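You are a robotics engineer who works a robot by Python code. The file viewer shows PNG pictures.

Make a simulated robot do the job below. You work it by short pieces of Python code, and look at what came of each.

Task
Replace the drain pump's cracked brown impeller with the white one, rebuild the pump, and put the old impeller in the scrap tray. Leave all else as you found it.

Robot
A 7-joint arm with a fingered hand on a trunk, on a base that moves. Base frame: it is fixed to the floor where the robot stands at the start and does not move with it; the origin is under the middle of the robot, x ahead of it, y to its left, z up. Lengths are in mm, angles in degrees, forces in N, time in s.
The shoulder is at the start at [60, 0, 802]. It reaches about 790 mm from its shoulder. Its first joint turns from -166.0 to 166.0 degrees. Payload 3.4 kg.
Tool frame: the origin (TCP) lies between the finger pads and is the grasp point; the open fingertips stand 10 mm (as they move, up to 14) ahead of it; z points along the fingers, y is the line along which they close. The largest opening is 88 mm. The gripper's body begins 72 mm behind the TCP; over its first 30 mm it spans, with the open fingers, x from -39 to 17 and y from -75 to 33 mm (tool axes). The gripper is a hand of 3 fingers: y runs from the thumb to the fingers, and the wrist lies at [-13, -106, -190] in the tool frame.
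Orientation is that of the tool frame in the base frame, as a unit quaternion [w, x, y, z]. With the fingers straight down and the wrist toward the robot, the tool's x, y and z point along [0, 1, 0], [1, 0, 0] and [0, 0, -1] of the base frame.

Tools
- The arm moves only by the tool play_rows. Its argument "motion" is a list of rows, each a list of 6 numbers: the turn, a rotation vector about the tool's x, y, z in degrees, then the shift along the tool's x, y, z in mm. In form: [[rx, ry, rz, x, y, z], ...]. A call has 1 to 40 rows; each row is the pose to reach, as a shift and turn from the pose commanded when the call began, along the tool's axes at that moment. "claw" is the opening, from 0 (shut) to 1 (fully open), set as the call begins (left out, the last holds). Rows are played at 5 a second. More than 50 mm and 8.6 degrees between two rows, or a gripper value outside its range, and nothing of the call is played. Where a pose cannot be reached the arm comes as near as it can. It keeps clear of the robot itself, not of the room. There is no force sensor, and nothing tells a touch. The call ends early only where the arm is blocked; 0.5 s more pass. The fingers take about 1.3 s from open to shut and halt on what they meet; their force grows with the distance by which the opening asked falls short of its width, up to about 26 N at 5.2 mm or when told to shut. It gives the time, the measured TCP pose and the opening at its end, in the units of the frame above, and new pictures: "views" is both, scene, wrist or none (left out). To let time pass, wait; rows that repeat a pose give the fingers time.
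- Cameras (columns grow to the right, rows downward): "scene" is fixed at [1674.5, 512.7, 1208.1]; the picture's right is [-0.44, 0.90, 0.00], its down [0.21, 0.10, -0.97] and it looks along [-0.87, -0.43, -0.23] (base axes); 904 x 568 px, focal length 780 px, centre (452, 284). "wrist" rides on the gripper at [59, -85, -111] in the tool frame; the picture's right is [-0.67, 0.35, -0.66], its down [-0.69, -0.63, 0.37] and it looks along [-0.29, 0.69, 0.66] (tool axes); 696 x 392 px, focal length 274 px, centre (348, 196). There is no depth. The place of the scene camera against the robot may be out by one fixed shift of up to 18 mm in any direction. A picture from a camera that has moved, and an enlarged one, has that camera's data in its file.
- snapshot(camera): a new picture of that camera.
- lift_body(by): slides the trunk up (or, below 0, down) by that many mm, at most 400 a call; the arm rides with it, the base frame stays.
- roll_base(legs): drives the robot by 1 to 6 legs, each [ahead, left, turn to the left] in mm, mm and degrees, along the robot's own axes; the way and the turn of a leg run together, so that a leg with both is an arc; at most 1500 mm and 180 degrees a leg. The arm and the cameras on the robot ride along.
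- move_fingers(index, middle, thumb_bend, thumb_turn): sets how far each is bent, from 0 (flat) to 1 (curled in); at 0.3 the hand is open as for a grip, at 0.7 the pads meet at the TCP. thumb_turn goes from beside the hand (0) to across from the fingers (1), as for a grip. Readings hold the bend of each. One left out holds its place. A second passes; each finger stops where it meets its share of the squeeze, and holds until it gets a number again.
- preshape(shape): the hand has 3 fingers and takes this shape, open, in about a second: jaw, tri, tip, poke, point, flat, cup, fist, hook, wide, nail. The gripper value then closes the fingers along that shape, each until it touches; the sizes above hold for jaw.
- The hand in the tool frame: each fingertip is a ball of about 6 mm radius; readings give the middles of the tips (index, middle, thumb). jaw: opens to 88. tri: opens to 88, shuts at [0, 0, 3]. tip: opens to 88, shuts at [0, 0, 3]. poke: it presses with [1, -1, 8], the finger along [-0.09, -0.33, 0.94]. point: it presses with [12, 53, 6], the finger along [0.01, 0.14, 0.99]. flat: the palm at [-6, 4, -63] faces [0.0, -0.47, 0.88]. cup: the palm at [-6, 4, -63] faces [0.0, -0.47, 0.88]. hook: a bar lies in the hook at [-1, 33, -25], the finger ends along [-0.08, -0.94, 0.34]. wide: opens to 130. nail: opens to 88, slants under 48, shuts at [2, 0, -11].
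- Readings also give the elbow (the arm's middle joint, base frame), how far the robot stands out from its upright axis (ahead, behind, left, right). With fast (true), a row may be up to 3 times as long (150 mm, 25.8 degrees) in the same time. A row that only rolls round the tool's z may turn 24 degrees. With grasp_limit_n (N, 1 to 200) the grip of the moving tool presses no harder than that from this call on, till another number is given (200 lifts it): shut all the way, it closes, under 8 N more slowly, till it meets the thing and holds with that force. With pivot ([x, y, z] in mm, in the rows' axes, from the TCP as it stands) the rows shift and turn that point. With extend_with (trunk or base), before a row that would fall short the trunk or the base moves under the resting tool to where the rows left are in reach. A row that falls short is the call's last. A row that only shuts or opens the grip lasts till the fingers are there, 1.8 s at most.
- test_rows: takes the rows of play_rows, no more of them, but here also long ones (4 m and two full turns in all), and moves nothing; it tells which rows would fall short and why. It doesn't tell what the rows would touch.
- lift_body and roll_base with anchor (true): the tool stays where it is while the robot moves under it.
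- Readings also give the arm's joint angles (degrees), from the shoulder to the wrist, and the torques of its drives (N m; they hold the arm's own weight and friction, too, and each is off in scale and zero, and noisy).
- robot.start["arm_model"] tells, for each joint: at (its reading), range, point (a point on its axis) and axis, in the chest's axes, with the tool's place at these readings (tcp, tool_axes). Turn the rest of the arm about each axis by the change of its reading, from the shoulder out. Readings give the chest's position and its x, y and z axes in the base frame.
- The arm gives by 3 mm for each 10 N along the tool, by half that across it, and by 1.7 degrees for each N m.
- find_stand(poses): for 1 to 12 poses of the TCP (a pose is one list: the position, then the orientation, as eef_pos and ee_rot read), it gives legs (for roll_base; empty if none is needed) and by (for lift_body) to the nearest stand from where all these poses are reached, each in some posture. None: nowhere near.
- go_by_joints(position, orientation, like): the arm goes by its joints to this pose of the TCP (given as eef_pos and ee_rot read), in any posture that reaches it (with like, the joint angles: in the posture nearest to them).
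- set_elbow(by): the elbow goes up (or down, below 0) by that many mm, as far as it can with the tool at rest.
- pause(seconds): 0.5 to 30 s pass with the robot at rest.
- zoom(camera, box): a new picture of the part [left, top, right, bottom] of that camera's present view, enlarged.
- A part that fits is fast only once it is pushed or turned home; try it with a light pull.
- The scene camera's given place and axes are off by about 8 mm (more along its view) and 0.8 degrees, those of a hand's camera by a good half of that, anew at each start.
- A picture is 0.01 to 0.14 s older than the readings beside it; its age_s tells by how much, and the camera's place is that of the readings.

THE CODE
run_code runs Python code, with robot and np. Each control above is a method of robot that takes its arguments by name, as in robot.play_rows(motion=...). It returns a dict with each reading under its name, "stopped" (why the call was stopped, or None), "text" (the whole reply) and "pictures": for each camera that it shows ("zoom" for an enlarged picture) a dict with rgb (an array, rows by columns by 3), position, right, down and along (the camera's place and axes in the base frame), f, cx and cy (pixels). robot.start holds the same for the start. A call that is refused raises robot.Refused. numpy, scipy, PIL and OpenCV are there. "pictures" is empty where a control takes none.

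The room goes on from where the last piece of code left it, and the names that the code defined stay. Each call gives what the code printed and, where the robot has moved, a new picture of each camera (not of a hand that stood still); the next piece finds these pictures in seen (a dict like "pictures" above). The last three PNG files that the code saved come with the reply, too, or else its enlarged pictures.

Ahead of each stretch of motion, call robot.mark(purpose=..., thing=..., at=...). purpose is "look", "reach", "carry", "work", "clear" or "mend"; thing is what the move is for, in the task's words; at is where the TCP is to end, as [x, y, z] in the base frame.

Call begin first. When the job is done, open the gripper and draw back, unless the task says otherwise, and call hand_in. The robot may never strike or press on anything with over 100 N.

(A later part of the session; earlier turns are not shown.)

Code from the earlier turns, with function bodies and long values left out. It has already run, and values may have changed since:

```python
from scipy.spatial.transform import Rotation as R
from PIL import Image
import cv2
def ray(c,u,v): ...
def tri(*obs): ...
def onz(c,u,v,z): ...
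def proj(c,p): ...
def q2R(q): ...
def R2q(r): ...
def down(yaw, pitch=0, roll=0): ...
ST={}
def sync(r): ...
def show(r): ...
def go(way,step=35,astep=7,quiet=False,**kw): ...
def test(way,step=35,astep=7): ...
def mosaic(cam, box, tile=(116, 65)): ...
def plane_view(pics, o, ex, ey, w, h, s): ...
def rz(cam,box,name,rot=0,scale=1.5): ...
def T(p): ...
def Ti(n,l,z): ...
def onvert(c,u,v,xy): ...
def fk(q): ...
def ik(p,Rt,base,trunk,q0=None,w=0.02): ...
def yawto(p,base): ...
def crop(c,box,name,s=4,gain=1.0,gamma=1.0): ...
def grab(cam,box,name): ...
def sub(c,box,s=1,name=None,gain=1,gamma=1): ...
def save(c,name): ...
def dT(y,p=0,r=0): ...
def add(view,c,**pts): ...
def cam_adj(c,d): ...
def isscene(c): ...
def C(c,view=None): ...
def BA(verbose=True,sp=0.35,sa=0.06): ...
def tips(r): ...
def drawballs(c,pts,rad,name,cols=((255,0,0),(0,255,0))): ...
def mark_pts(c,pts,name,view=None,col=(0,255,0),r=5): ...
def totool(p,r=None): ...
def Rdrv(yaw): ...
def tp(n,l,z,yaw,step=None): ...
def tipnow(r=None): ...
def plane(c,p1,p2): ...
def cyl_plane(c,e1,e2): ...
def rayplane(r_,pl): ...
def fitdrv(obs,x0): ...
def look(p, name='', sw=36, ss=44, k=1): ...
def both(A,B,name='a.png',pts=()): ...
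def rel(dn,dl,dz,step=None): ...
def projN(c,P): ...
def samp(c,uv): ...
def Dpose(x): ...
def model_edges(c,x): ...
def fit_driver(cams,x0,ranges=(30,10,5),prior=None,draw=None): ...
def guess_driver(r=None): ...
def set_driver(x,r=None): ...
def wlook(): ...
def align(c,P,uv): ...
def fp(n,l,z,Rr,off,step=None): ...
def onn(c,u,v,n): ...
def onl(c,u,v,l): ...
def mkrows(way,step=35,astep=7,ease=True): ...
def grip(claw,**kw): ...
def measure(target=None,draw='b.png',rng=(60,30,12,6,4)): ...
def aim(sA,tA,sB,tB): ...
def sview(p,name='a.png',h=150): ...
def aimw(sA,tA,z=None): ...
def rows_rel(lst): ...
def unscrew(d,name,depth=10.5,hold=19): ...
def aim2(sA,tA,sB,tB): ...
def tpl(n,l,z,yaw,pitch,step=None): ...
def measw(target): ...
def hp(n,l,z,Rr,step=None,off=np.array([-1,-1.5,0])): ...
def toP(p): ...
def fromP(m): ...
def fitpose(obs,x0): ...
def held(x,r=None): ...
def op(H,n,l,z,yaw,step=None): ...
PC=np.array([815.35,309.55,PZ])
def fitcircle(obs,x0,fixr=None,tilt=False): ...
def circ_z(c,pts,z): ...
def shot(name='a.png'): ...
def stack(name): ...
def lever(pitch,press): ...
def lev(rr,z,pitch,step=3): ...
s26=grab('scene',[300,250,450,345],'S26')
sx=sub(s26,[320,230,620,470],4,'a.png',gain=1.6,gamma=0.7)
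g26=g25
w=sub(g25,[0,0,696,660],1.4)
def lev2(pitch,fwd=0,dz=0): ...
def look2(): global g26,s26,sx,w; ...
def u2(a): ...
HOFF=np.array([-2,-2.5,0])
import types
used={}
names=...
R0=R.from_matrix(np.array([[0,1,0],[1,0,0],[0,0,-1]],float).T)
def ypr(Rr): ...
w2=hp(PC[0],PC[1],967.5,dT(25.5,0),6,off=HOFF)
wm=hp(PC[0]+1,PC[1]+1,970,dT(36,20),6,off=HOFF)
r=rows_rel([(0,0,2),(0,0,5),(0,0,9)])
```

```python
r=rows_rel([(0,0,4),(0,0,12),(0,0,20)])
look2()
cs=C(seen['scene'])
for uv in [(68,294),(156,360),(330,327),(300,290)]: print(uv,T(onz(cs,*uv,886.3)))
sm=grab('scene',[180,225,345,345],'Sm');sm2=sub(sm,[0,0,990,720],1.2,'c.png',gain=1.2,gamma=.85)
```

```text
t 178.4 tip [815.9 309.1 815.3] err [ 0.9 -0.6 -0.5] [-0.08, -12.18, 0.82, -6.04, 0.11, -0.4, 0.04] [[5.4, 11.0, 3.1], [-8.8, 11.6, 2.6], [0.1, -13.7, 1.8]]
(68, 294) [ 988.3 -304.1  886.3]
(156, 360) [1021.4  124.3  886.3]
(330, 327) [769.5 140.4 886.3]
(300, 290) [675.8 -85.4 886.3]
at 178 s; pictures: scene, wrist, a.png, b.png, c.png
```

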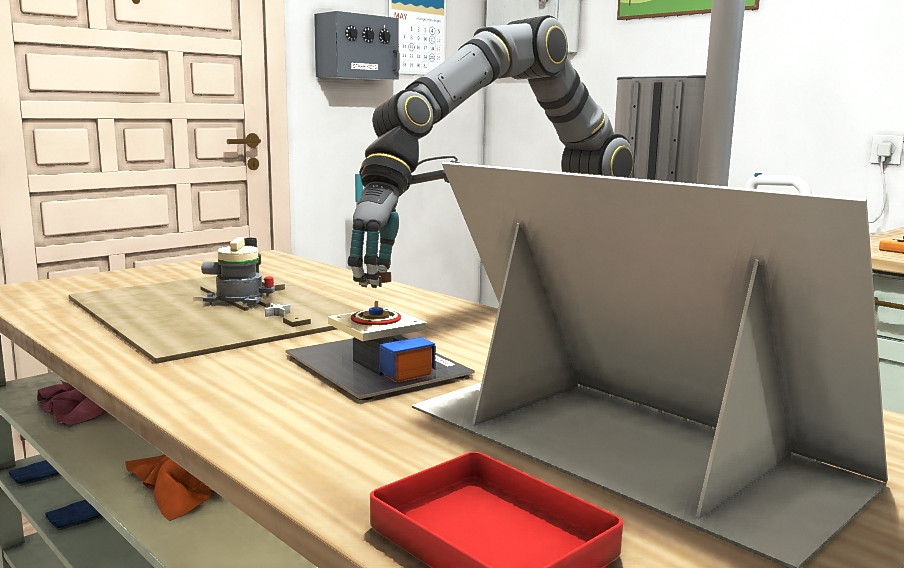

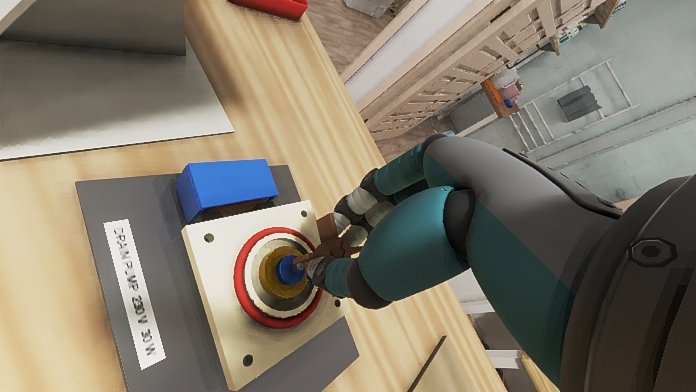

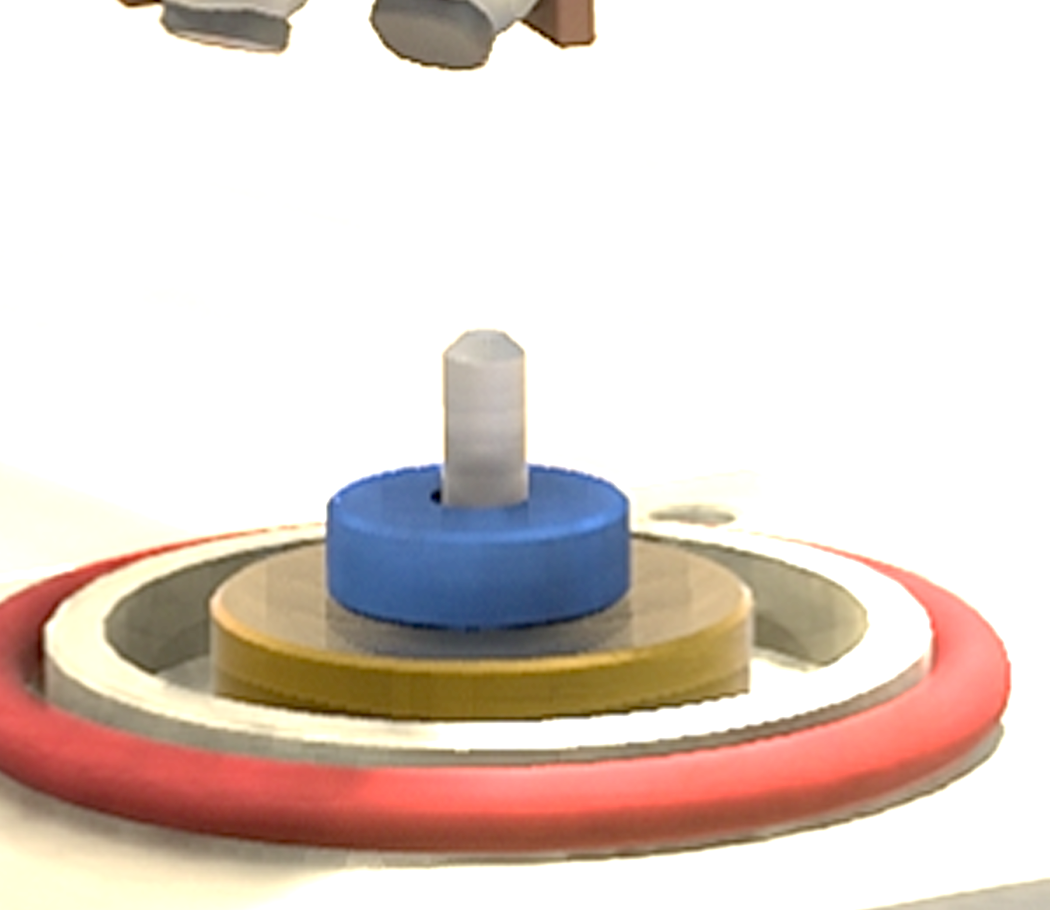

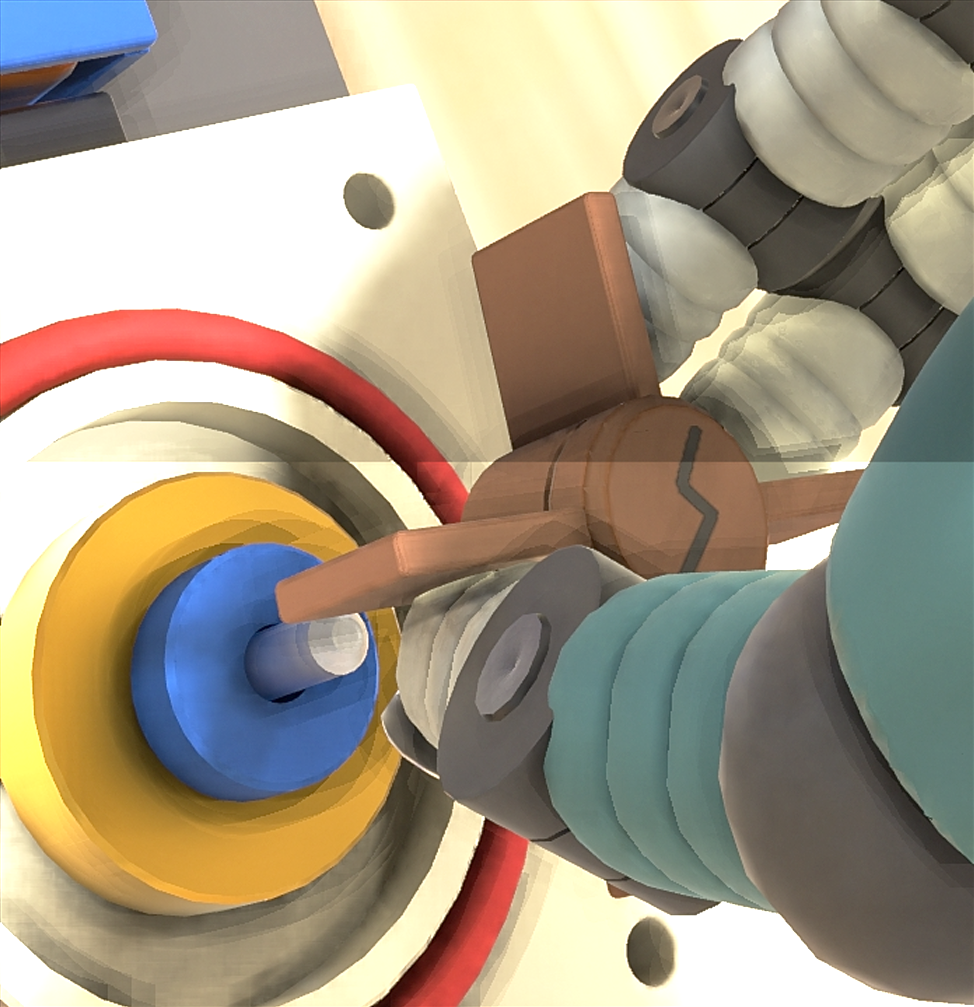

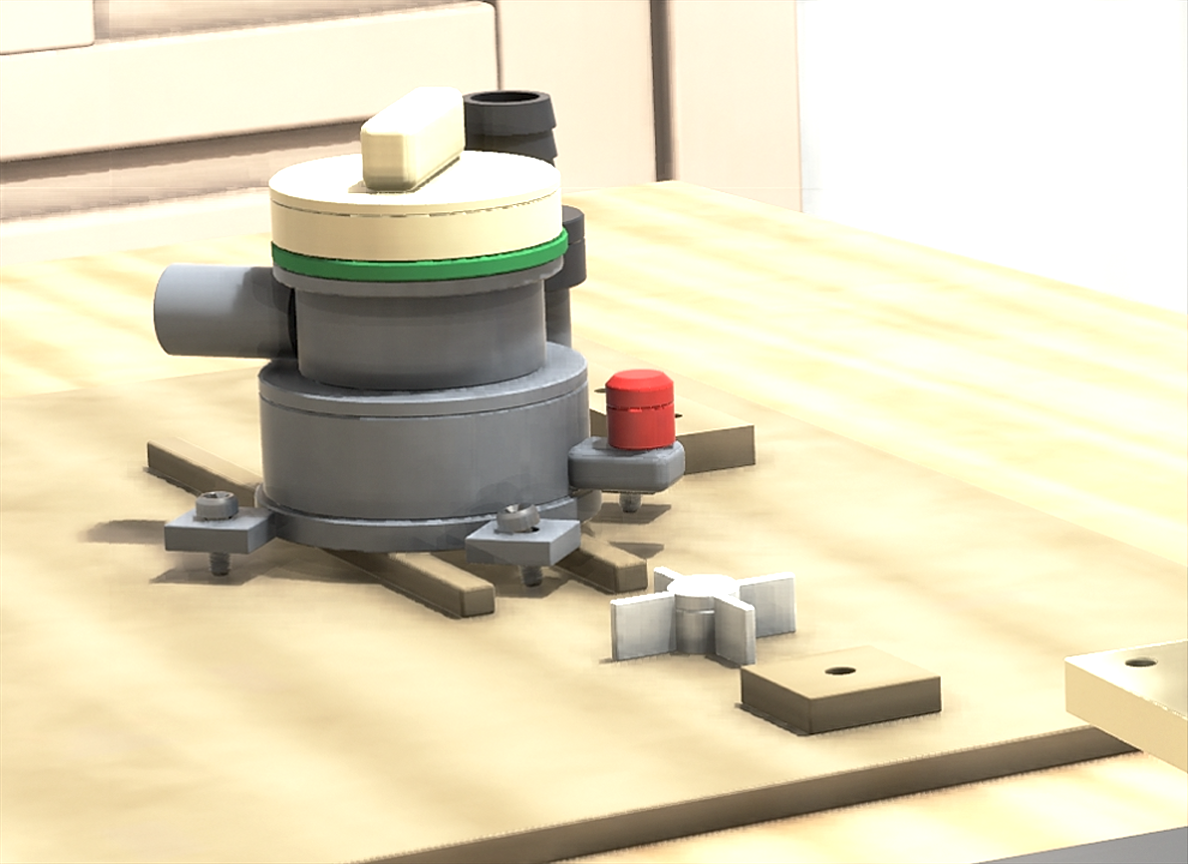

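```python
cs=C(sx);cw=C(w)
p,e=tri((cs,484,337),(cw,346,641));SH=T(p);print('shaft top',SH,e)
p,e=tri((cs,478,497),(cw,272,662));print('seal top centre',T(p),e)
BP=np.array([735,72,899.])
way=[hp(806,270,1000,dT(27,0),40,off=HOFF),hp(760,130,975,dT(33,0),45,off=HOFF),hp(BP[0],BP[1]+2,925,dT(35,0),35,off=HOFF),hp(*BP,dT(35,0),12,off=HOFF)]
print(test(way))
robot.mark(purpose='carry',thing='brown impeller',at=[float(a) for a in way[-1][0]])
r=go(way)
sm=grab('scene',[240,255,390,349],'Sm');sm2=sub(sm,[100,100,600,500],2.2,'a.png',gain=1.1,gamma=.9)
gm=grab('wrist',[260,190,376,310],'Wm');wm2=sub(gm,[0,0,696,720],1.4,'b.png',gain=1.1,gamma=.9)
```

```text
shaft top [815.4 308.2 965.7] [0.7, 0.7]
seal top centre [815.8 308.4 955.8] [0.4, 0.4]
10 every row is in reach
fingertips at the last pose, as now bent (base frame): [[727.0, -174.0, 895.0], [731.0, -188.0, 895.0], [704.0, -186.0, 896.0]]
None
{'stopped': None, 'clock': 180.9, 'eef_pos': [716.2, -182.0, 898.0], 'ee_rot': [0.001, 0.608, 0.794, -0.002], 'width': 15.4, 'bend': [0.66, 0.65, 0.62, 1.0], 'joint angles': [41.8, 46.5, 19.6, 87.2, 33.4, 36.3, -90.7], 'joint torques': [-0.54, -11.57, 2.15, -5.05, 0.23, -0.08, 0.07], 'robot x, y, heading': [251.4, 139.5, -20.4], 'trunk travel left (down, up)': [-583.0, 7.0], 'elbow': [414.9, -65.1, 1265.2]}
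err [-1.  -0.9 -1. ] [-0.3  0.   0.1]
at 181 s; pictures: scene, wrist, a.png, b.png
```

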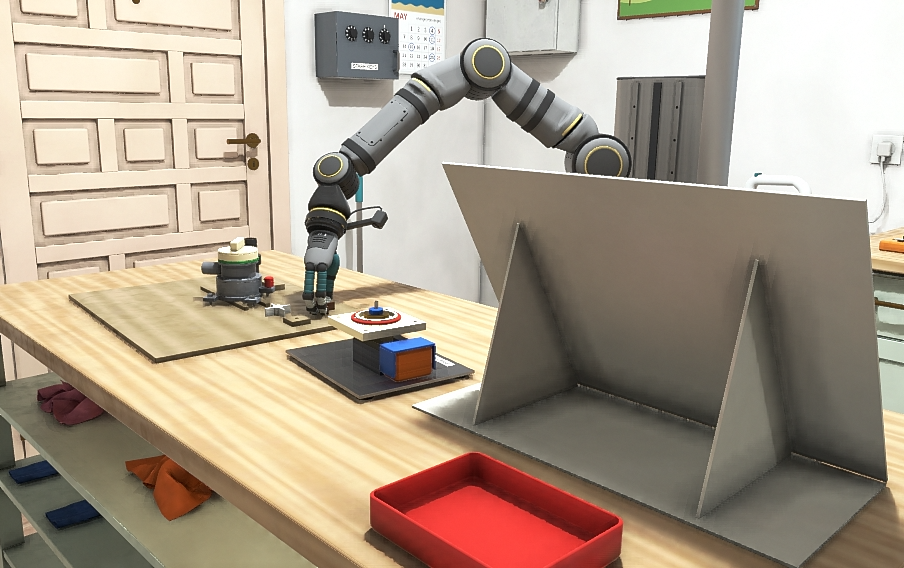

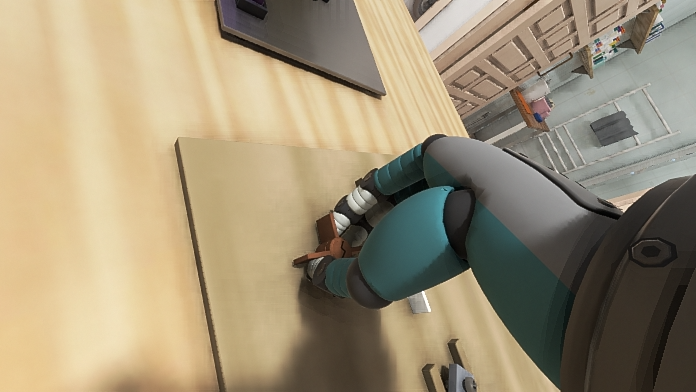

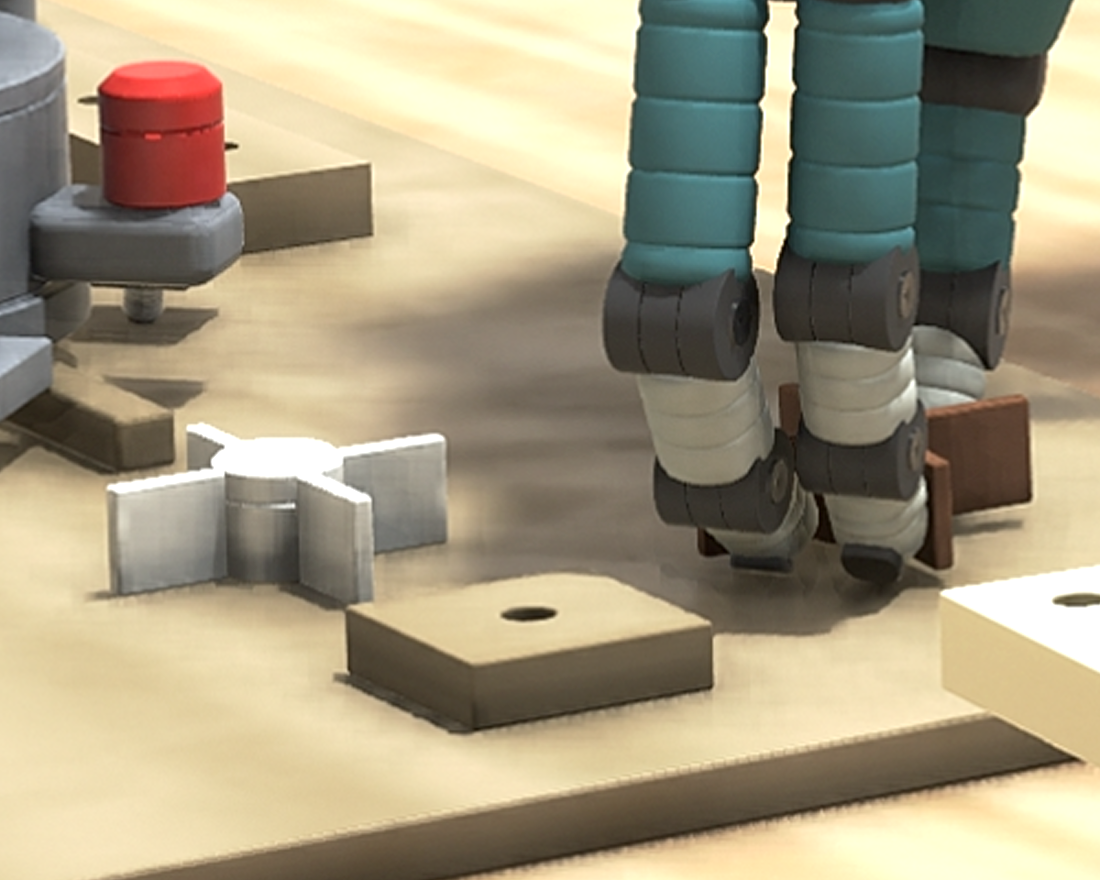

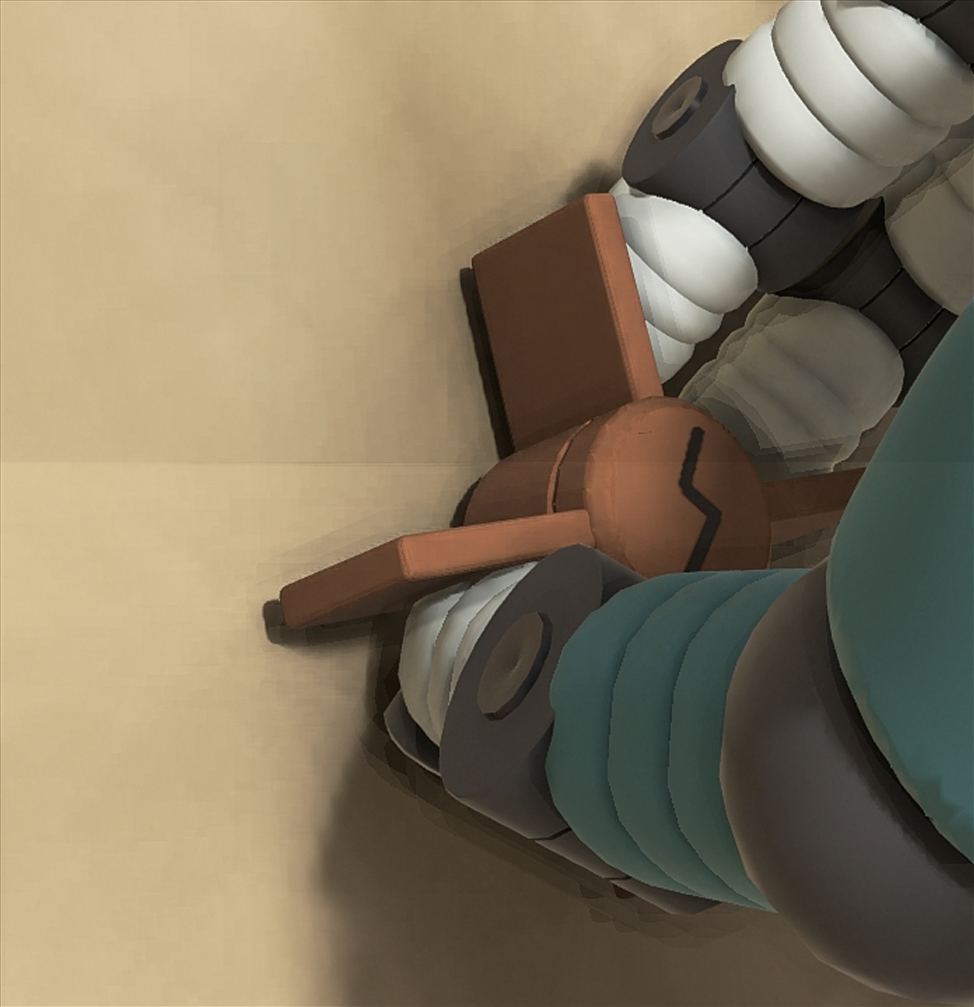

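```python
robot.mark(purpose='clear',thing='brown impeller',at=[float(a) for a in ST['p']+[0,0,25]])
r=grip(0.42)
WP=np.array([793.5,36.8,0])
way=[hp(BP[0],BP[1],921,dT(35,0),20,off=HOFF),hp(765,54,928,dT(39,0),25,off=HOFF),hp(WP[0],WP[1],918,dT(41.5,0),20,off=HOFF)]
robot.mark(purpose='reach',thing='white impeller',at=[float(a) for a in way[-1][0]-[0,0,20]])
r=go(way)
sm=grab('scene',[240,255,390,349],'Sm');sm2=sub(sm,[100,100,600,500],2.2,'a.png',gain=1.0,gamma=1)
gm=grab('wrist',[245,205,361,330],'Wm');wm2=sub(gm,[0,0,696,750],1.4,'b.png',gain=1.0,gamma=1)
```

```text
grip 38.2 [0.54, 0.53, 0.53, 1.0] [[5.2, 24.3, 3.0], [-8.5, 25.5, 2.2], [0.0, -25.1, 2.0]] None
{'stopped': None, 'clock': 184.3, 'eef_pos': [758.1, -233.9, 917.2], 'ee_rot': [-0.001, 0.563, 0.827, 0.001], 'width': 38.2, 'bend': [0.54, 0.53, 0.53, 1.0], 'joint angles': [35.7, 61.6, 15.5, 54.1, 26.1, 55.4, -84.7], 'joint torques': [-0.15, -14.69, 1.97, -5.16, 0.35, -0.15, 0.04], 'robot x, y, heading': [251.4, 139.5, -20.4], 'trunk travel left (down, up)': [-583.0, 7.0], 'elbow': [452.8, -74.4, 1202.2]}
err [-1.7  0.1 -0.8] [0.2 0.  0. ]
at 184 s; pictures: scene, wrist, a.png, b.png
```

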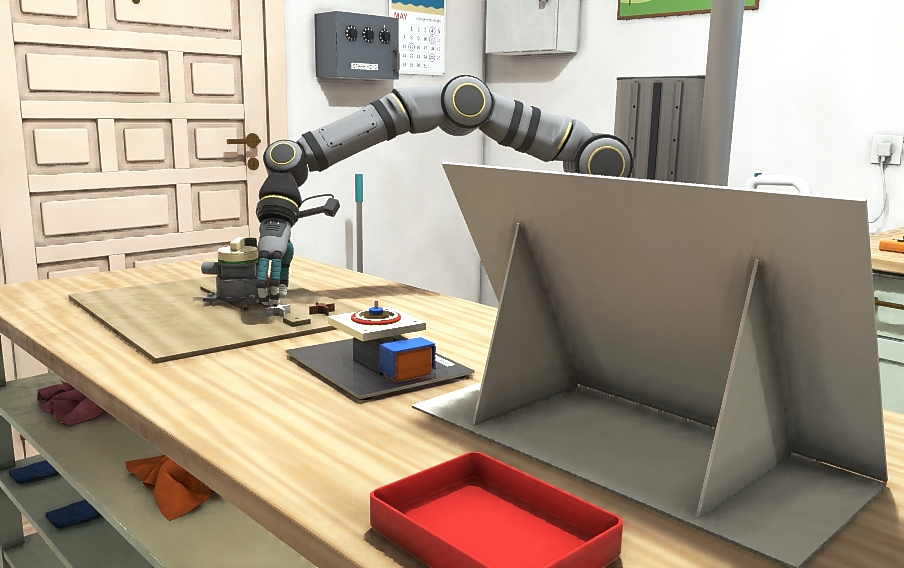

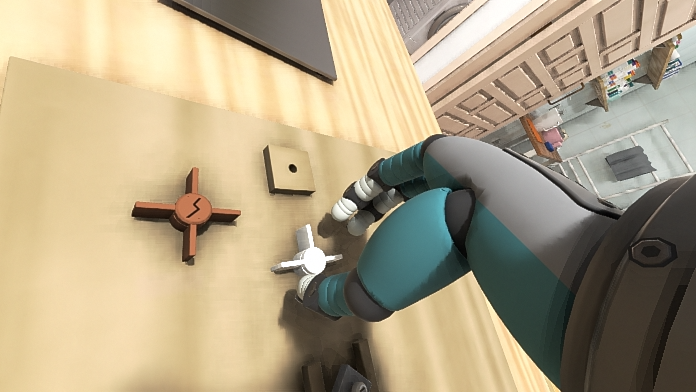

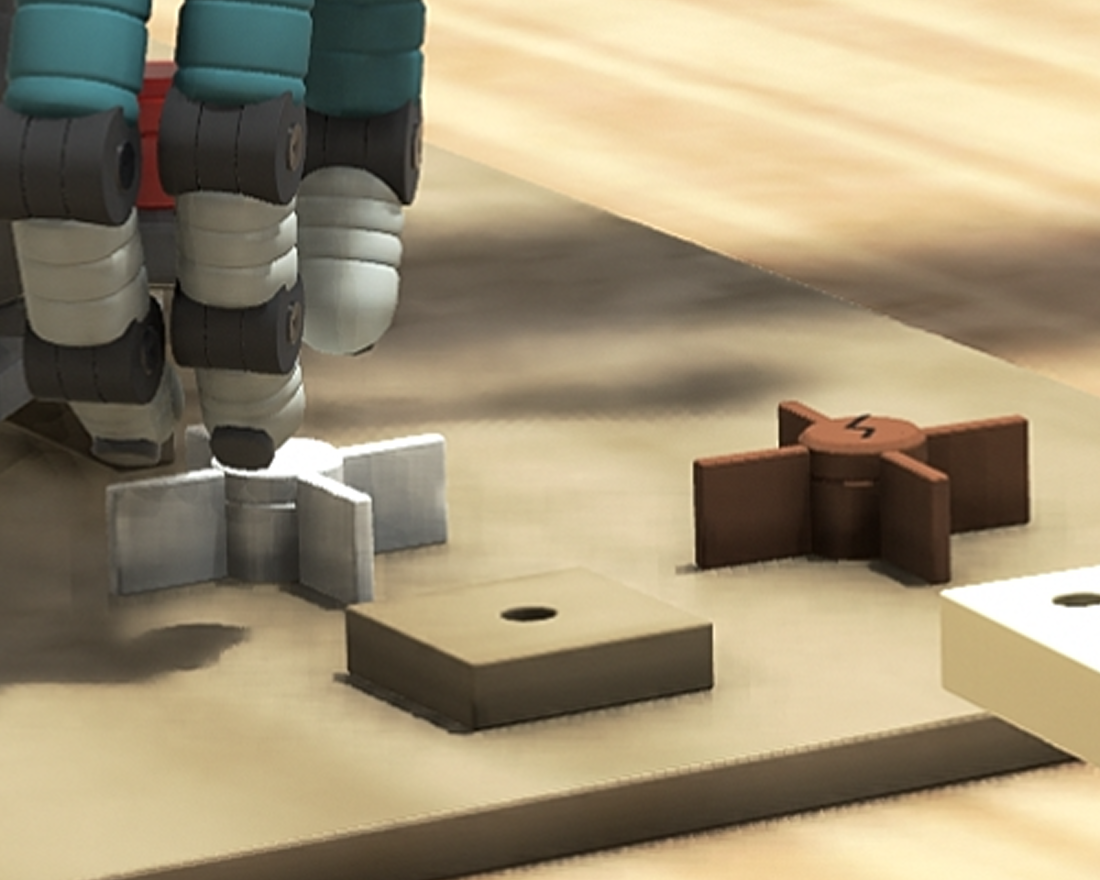

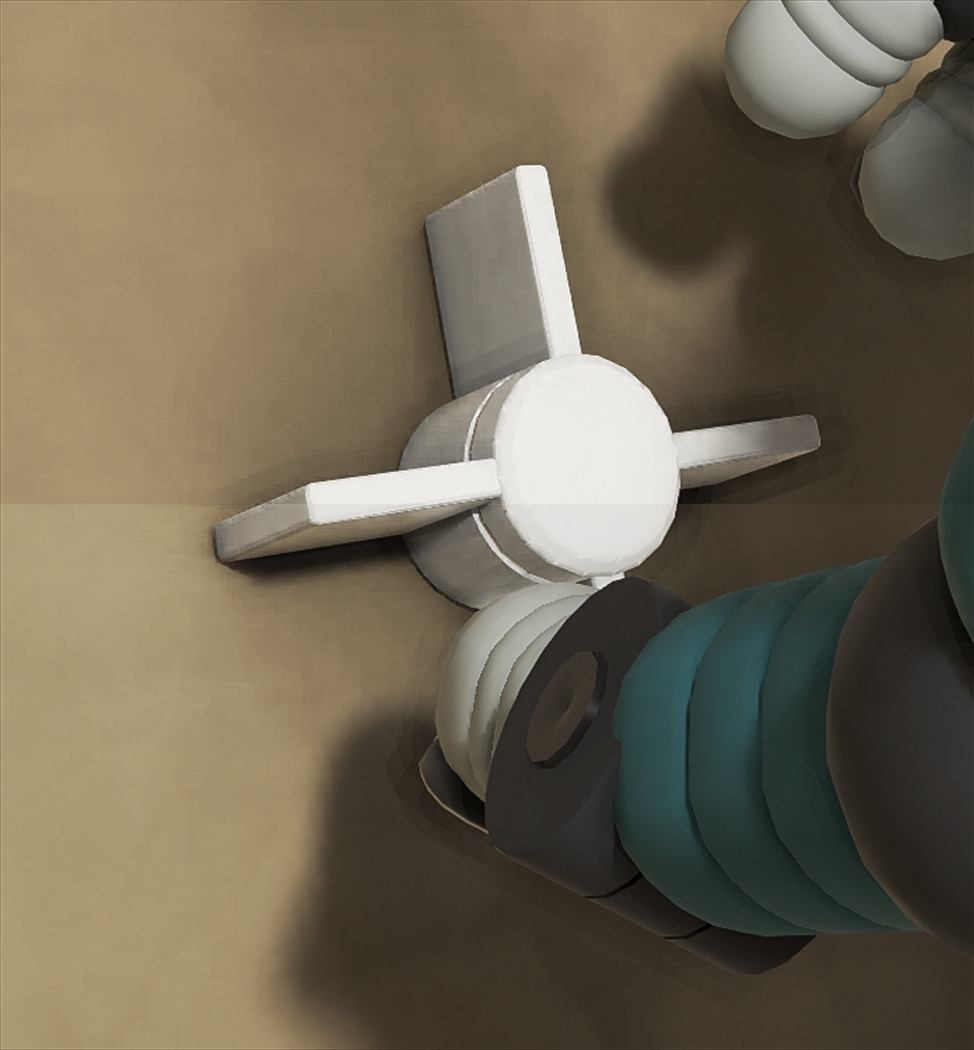

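```python
cs=C(sm2);cw=C(wm2)
P_={}
for nm,a,b in [('near-robot top',(441,436),(311,503)),('near-robot bot',(445,540),(218,543)),('left top',(364,497),(531,168)),('far top',(109,489),(817,431)),('hub',(278,457),(588,465))]:
    p,e=tri((cs,*a),(cw,*b));P_[nm]=T(p);print(nm,T(p),e,totool(p))
d=P_['far top']-P_['near-robot top'];print(np.degrees(np.arctan2(d[1],d[0])),np.linalg.norm(d),(P_['far top']+P_['near-robot top'])/2)
cwf=C(seen['wrist']);print('brown',T(onz(cwf,195,209,900.3)),[T(onz(cwf,*a,899.4)) for a in [(135,207),(241,213),(196,168),(190,260)]])
```

```text
near-robot top [772.4  38.4 900.1] [0.2, 0.2] [ 12.4 -15.7  17.1]
near-robot bot [772.4  38.4 887.5] [0.1, 0.1] [ 12.3 -15.7  29.7]
left top [794.6  57.7 900.4] [0.2, 0.2] [12.1 13.7 16.9]
far top [814.4  35.3 900.1] [0.2, 0.2] [-17.8  13.7  17.1]
hub [793.1  36.7 900.6] [0.3, 0.3] [-2.6 -1.3 16.6]
-4.2067537504206 42.10081093956237 [793.4  36.9 900.1]
brown [735.5  71.4 900.3] [array([714.2,  73.8, 899.4]), array([756.4,  68.3, 899.4]), array([738.8,  92.5, 899.4]), array([731. ,  49.1, 899.4])]
at 184 s; pictures: none, as the robot has not moved
```

```python
WP=np.array([793.4,36.9,0]);HOFF=np.array([-1.5,-2,0])
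way=[hp(WP[0]+0.8,WP[1]+0.3,898.7,dT(41,0),10,off=HOFF)]
r=go(way,quiet=True);print(totool(Ti(WP[0],WP[1],900.6)),T(r['eef_pos']))
r=grip(0,grasp_limit_n=20)
robot.mark(purpose='carry',thing='white impeller',at=[float(a) for a in Ti(SH[0],SH[1],967)])
way=[hp(WP[0],WP[1]+3,925,dT(41,0),20,off=HOFF),hp(796,110,975,dT(37,0),45,off=HOFF),hp(810,255,997,dT(28,0),45,off=HOFF),hp(SH[0],SH[1]+0.5,986,dT(25,0),25,off=HOFF)]
r=go(way);print(r['fingertips'])
def look3(gain=1.0,gamma=1.0):
    global s26,g26,sx,w
    s26=grab('scene',[300,250,450,345],'S26');sx=sub(s26,[320,150,620,450],3.5,'a.png',gain=gain,gamma=gamma)
    g26=grab('wrist',[260,190,376,310],'W25');w=sub(g26,[0,0,696,720],1.4,'b.png',gain=gain,gamma=gamma)
look3()
```

```text
[-0.9 -1.8 -2.2] [794.1  38.7 898.4]
grip 17.1 [0.66, 0.63, 0.63, 1.0] [[5.6, 11.4, 2.1], [-9.5, 14.1, 3.2], [0.5, -10.7, 1.4]] None
{'stopped': None, 'clock': 189.4, 'eef_pos': [874.2, 11.9, 986.8], 'ee_rot': [0.0, 0.675, 0.738, 0.001], 'width': 14.1, 'bend': [0.67, 0.64, 0.64, 1.0], 'joint angles': [-0.4, 38.8, 6.1, 79.2, 19.1, 28.5, -35.3], 'joint torques': [0.21, -12.71, 1.18, -5.44, 0.19, -0.47, 0.0], 'robot x, y, heading': [251.4, 139.5, -20.4], 'trunk travel left (down, up)': [-583.0, 7.0], 'elbow': [487.6, 58.2, 1289.6]}
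err [ 0.5 -1.   0.8] [ 0.1 -0.1  0.1]
[[4.9, 11.2, 2.2], [-8.1, 12.7, 2.2], [-0.4, -10.6, 1.5]]
at 189 s; pictures: scene, wrist, a.png, b.png
```

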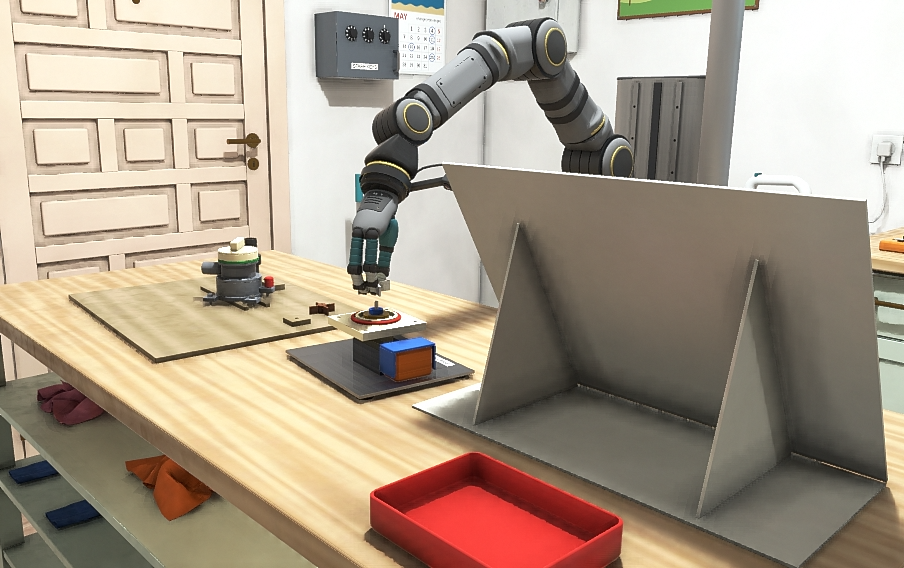

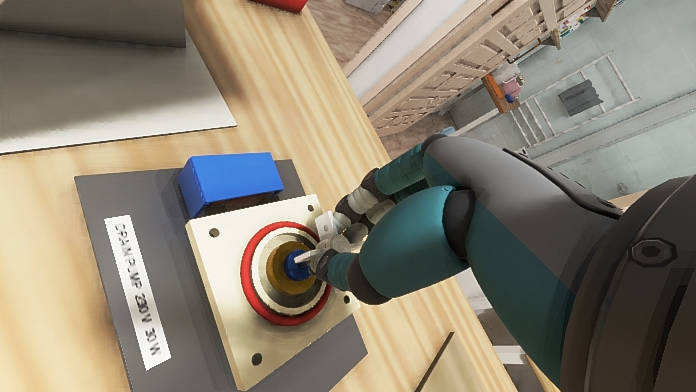

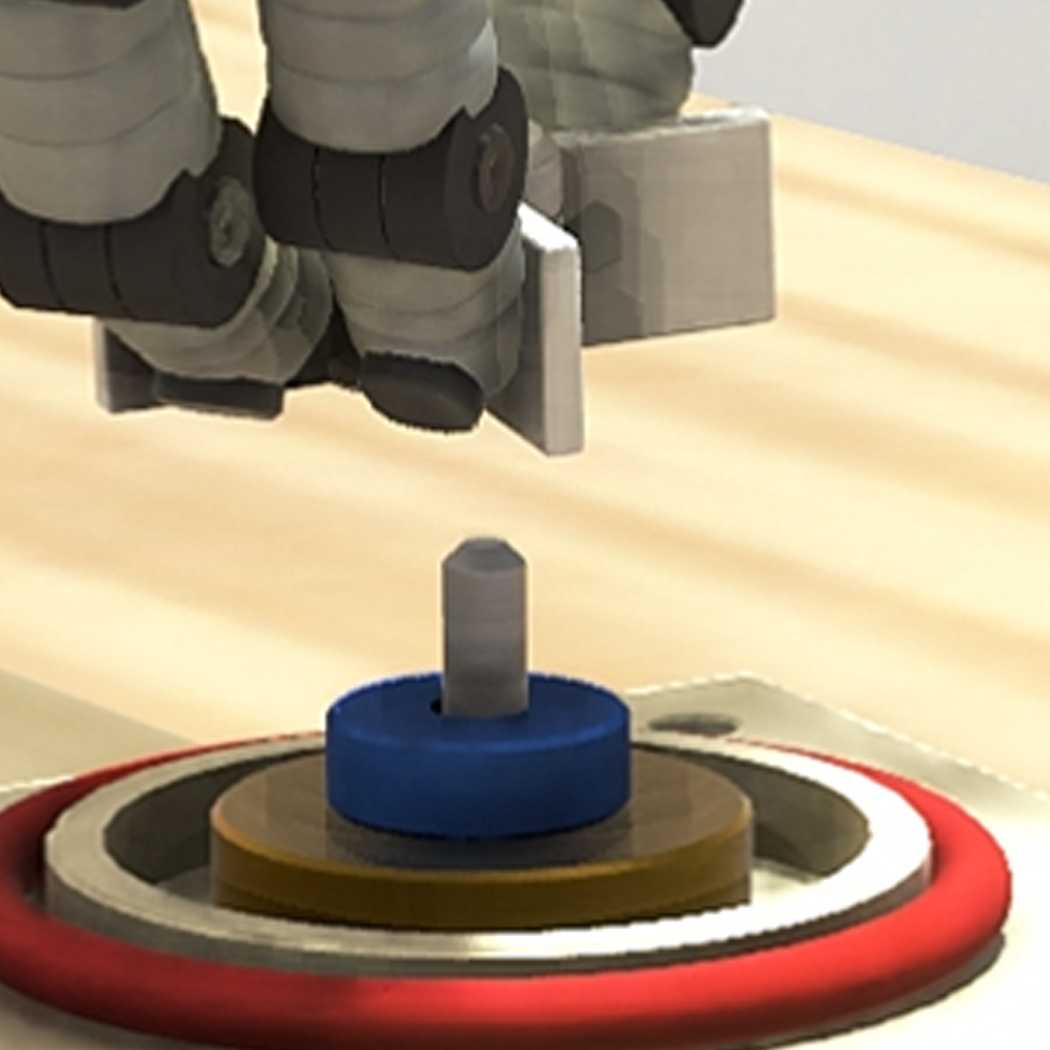

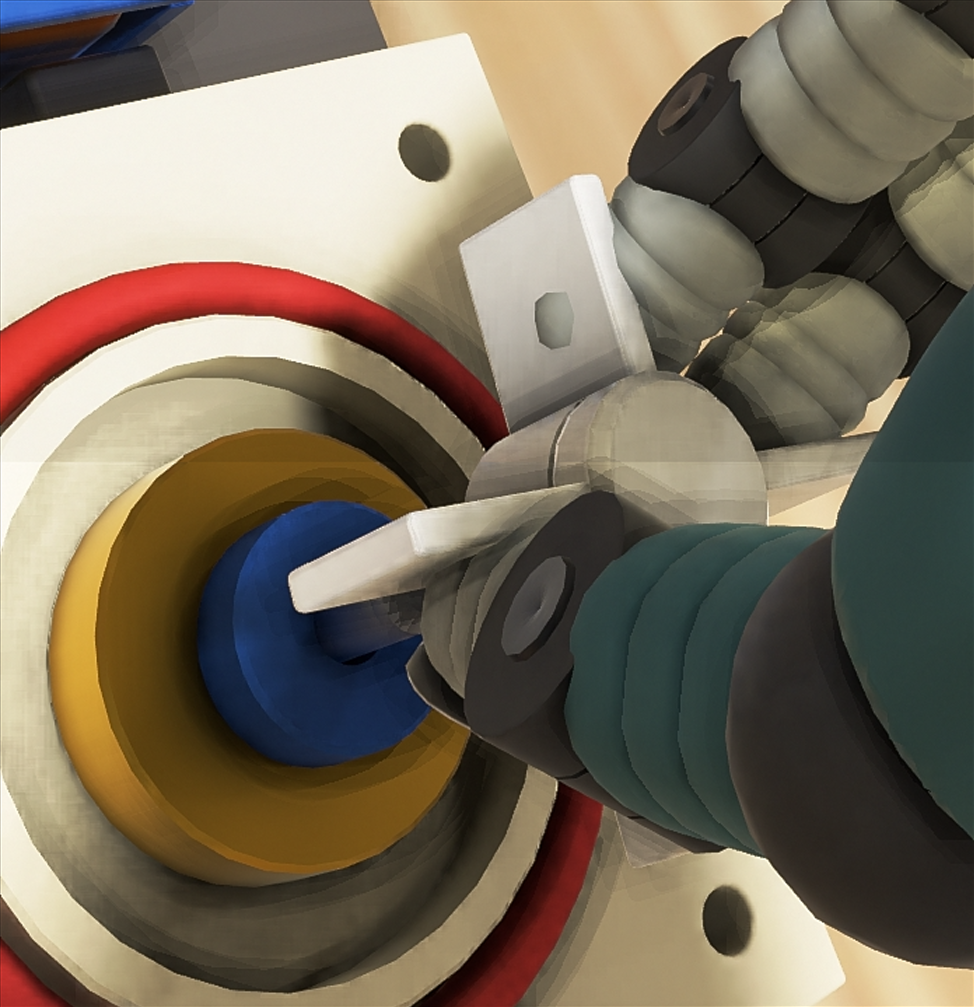

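```python
from scipy.optimize import least_squares
def impfit(obs,x0):
    def pose(x): return np.array(x[:3]),R.from_euler('ZYX',x[3:],degrees=True)
    def res(x):
        p,q=pose(x);o=[]
        for c,m,uv in obs:
            P=Ti(*(p+q.apply(m)));d=np.linalg.norm(P-c['position']);o+=list((proj(c,P)-uv)*d/c['f'])
        return o
    s=least_squares(res,x0);print('x',s.x,'res',np.round(s.fun,1));return s.x
def impdraw(c,x,name):
    p,q=np.array(x[:3]),R.from_euler('ZYX',x[3:],degrees=True);im=np.ascontiguousarray(c['rgb']).copy()
    def L(pts,col=(0,255,0)):
        uv=np.array([proj(c,Ti(*(p+q.apply(m)))) for m in pts]);cv2.polylines(im,[np.round(uv).astype(np.int32)],False,col,1,cv2.LINE_AA)
    a=np.linspace(0,2*np.pi,40)
    for z,rr in ((0,7.25),(13.9,7.25),(0,2.7)): L(np.c_[rr*np.cos(a),rr*np.sin(a),z+0*a])
    for k in range(4):
        qq=R.from_euler('z',90*k,degrees=True)
        for s in (-1.25,1.25): L(qq.apply([[7,s,0],[21,s,0],[21,s,13],[7,s,13]]))
    Image.fromarray(im).save(name)
cs=C(sx);cw=C(w)
obs=[(cs,(-21,1.25,0),(774,316)),(cs,(-21,1.25,13),(769,114)),(cs,(0,21,13),(562,246)),(cs,(0,21,0),(566,453)),(cs,(21,0,0),(104,412)),
     (cw,(-21,0,13),(413,533)),(cw,(-21,0,0),(297,591)),(cw,(0,21,13),(584,178)),(cw,(-1.25,21,0),(461,249)),(cw,(0,0,13.9),(678,468))]
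xi=impfit(obs,[815,309,976,-20,0,0])
impdraw(cs,xi,'a.png');impdraw(cw,xi,'b.png')
p,e=tri((cs,478,707),(cw,338,620));print('seal',T(p),e);print(T(onvert(cs,485,545,Ti(*SH))[0]))
```

```text
x [818.6 308.7 977.3 -17.2   2.6  -2.9] res [ 0.   0.2 -0.  -0.2 -0.2 -0.2 -0.1  0.2 -0.3 -0.2  0.1 -0.2 -0.5  0.1
 -0.1 -0.4 -0.7 -0.2  0.6  0.5]
seal [815.7 309.2 955.7] [0.2, 0.2]
[814.9 308.6 965.5]
at 189 s; pictures: a.png, b.png
```

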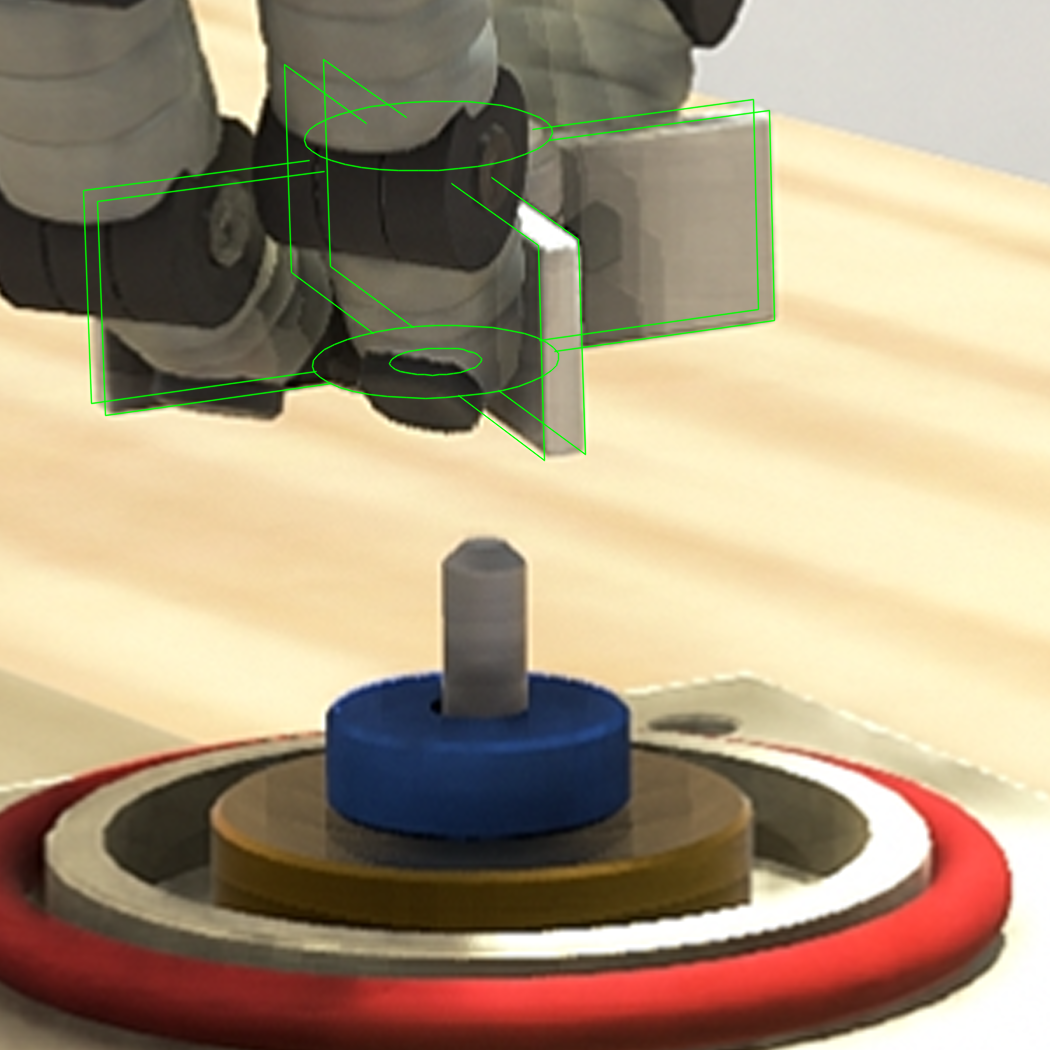

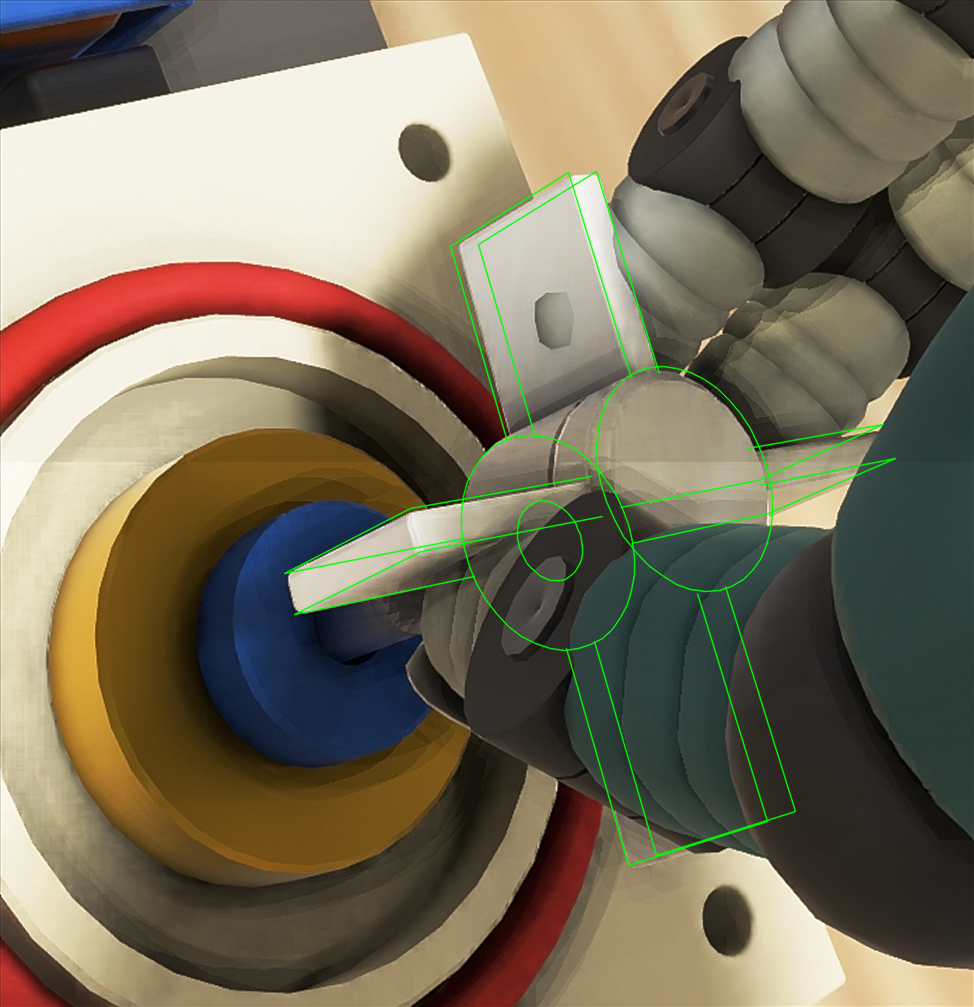

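```python
RT=R.from_euler('z',-20,degrees=True)  # bench frame -> base
print(np.round(RT.apply([1,0,0]),3),np.round(Ti(1,0,0),3))
def inhand(x,r=None):
    r=r or ST['last'];Rh=q2R(r['ee_rot'])
    return Rh.inv().apply(Ti(*x[:3])-r['eef_pos']),Rh.inv()*RT*R.from_euler('ZYX',x[3:],degrees=True)
def objpose(H,n,l,z,yaw,step=None):
    Ro=RT*R.from_euler('z',yaw,degrees=True);Rh=Ro*H[1].inv();ww=(Ti(n,l,z)-Rh.apply(H[0]),Rh);return ww+(step,) if step else ww
def objnow(H,r=None):
    r=r or ST['last'];Rh=q2R(r['ee_rot']);return np.r_[T(r['eef_pos']+Rh.apply(H[0])),(RT.inv()*Rh*H[1]).as_euler('ZYX',degrees=True)]
HI=inhand(xi);print(HI[0])
robot.mark(purpose='carry',thing='white impeller',at=[float(a) for a in objpose(HI,815.3,309.2,956,-17.2)[0]])
r=go([objpose(HI,815.6,309.2,968.3,-17.2,4)],astep=2,quiet=True);xn=objnow(HI);print(xn,r['fingertips'])
look3()
cs=C(sx);cw=C(w);impdraw(cs,xn,'a.png');impdraw(cw,xn,'b.png')
```

```text
[ 0.9 -0.3  0. ] [ 0.9 -0.3  0. ]
[-1.9  0.4  9.5]
[815.2 307.9 968.3 -17.2  -0.1  -0. ] [[4.9, 11.2, 2.2], [-8.1, 12.7, 2.2], [-0.4, -10.6, 1.5]]
at 190 s; pictures: scene, wrist, a.png, b.png
```

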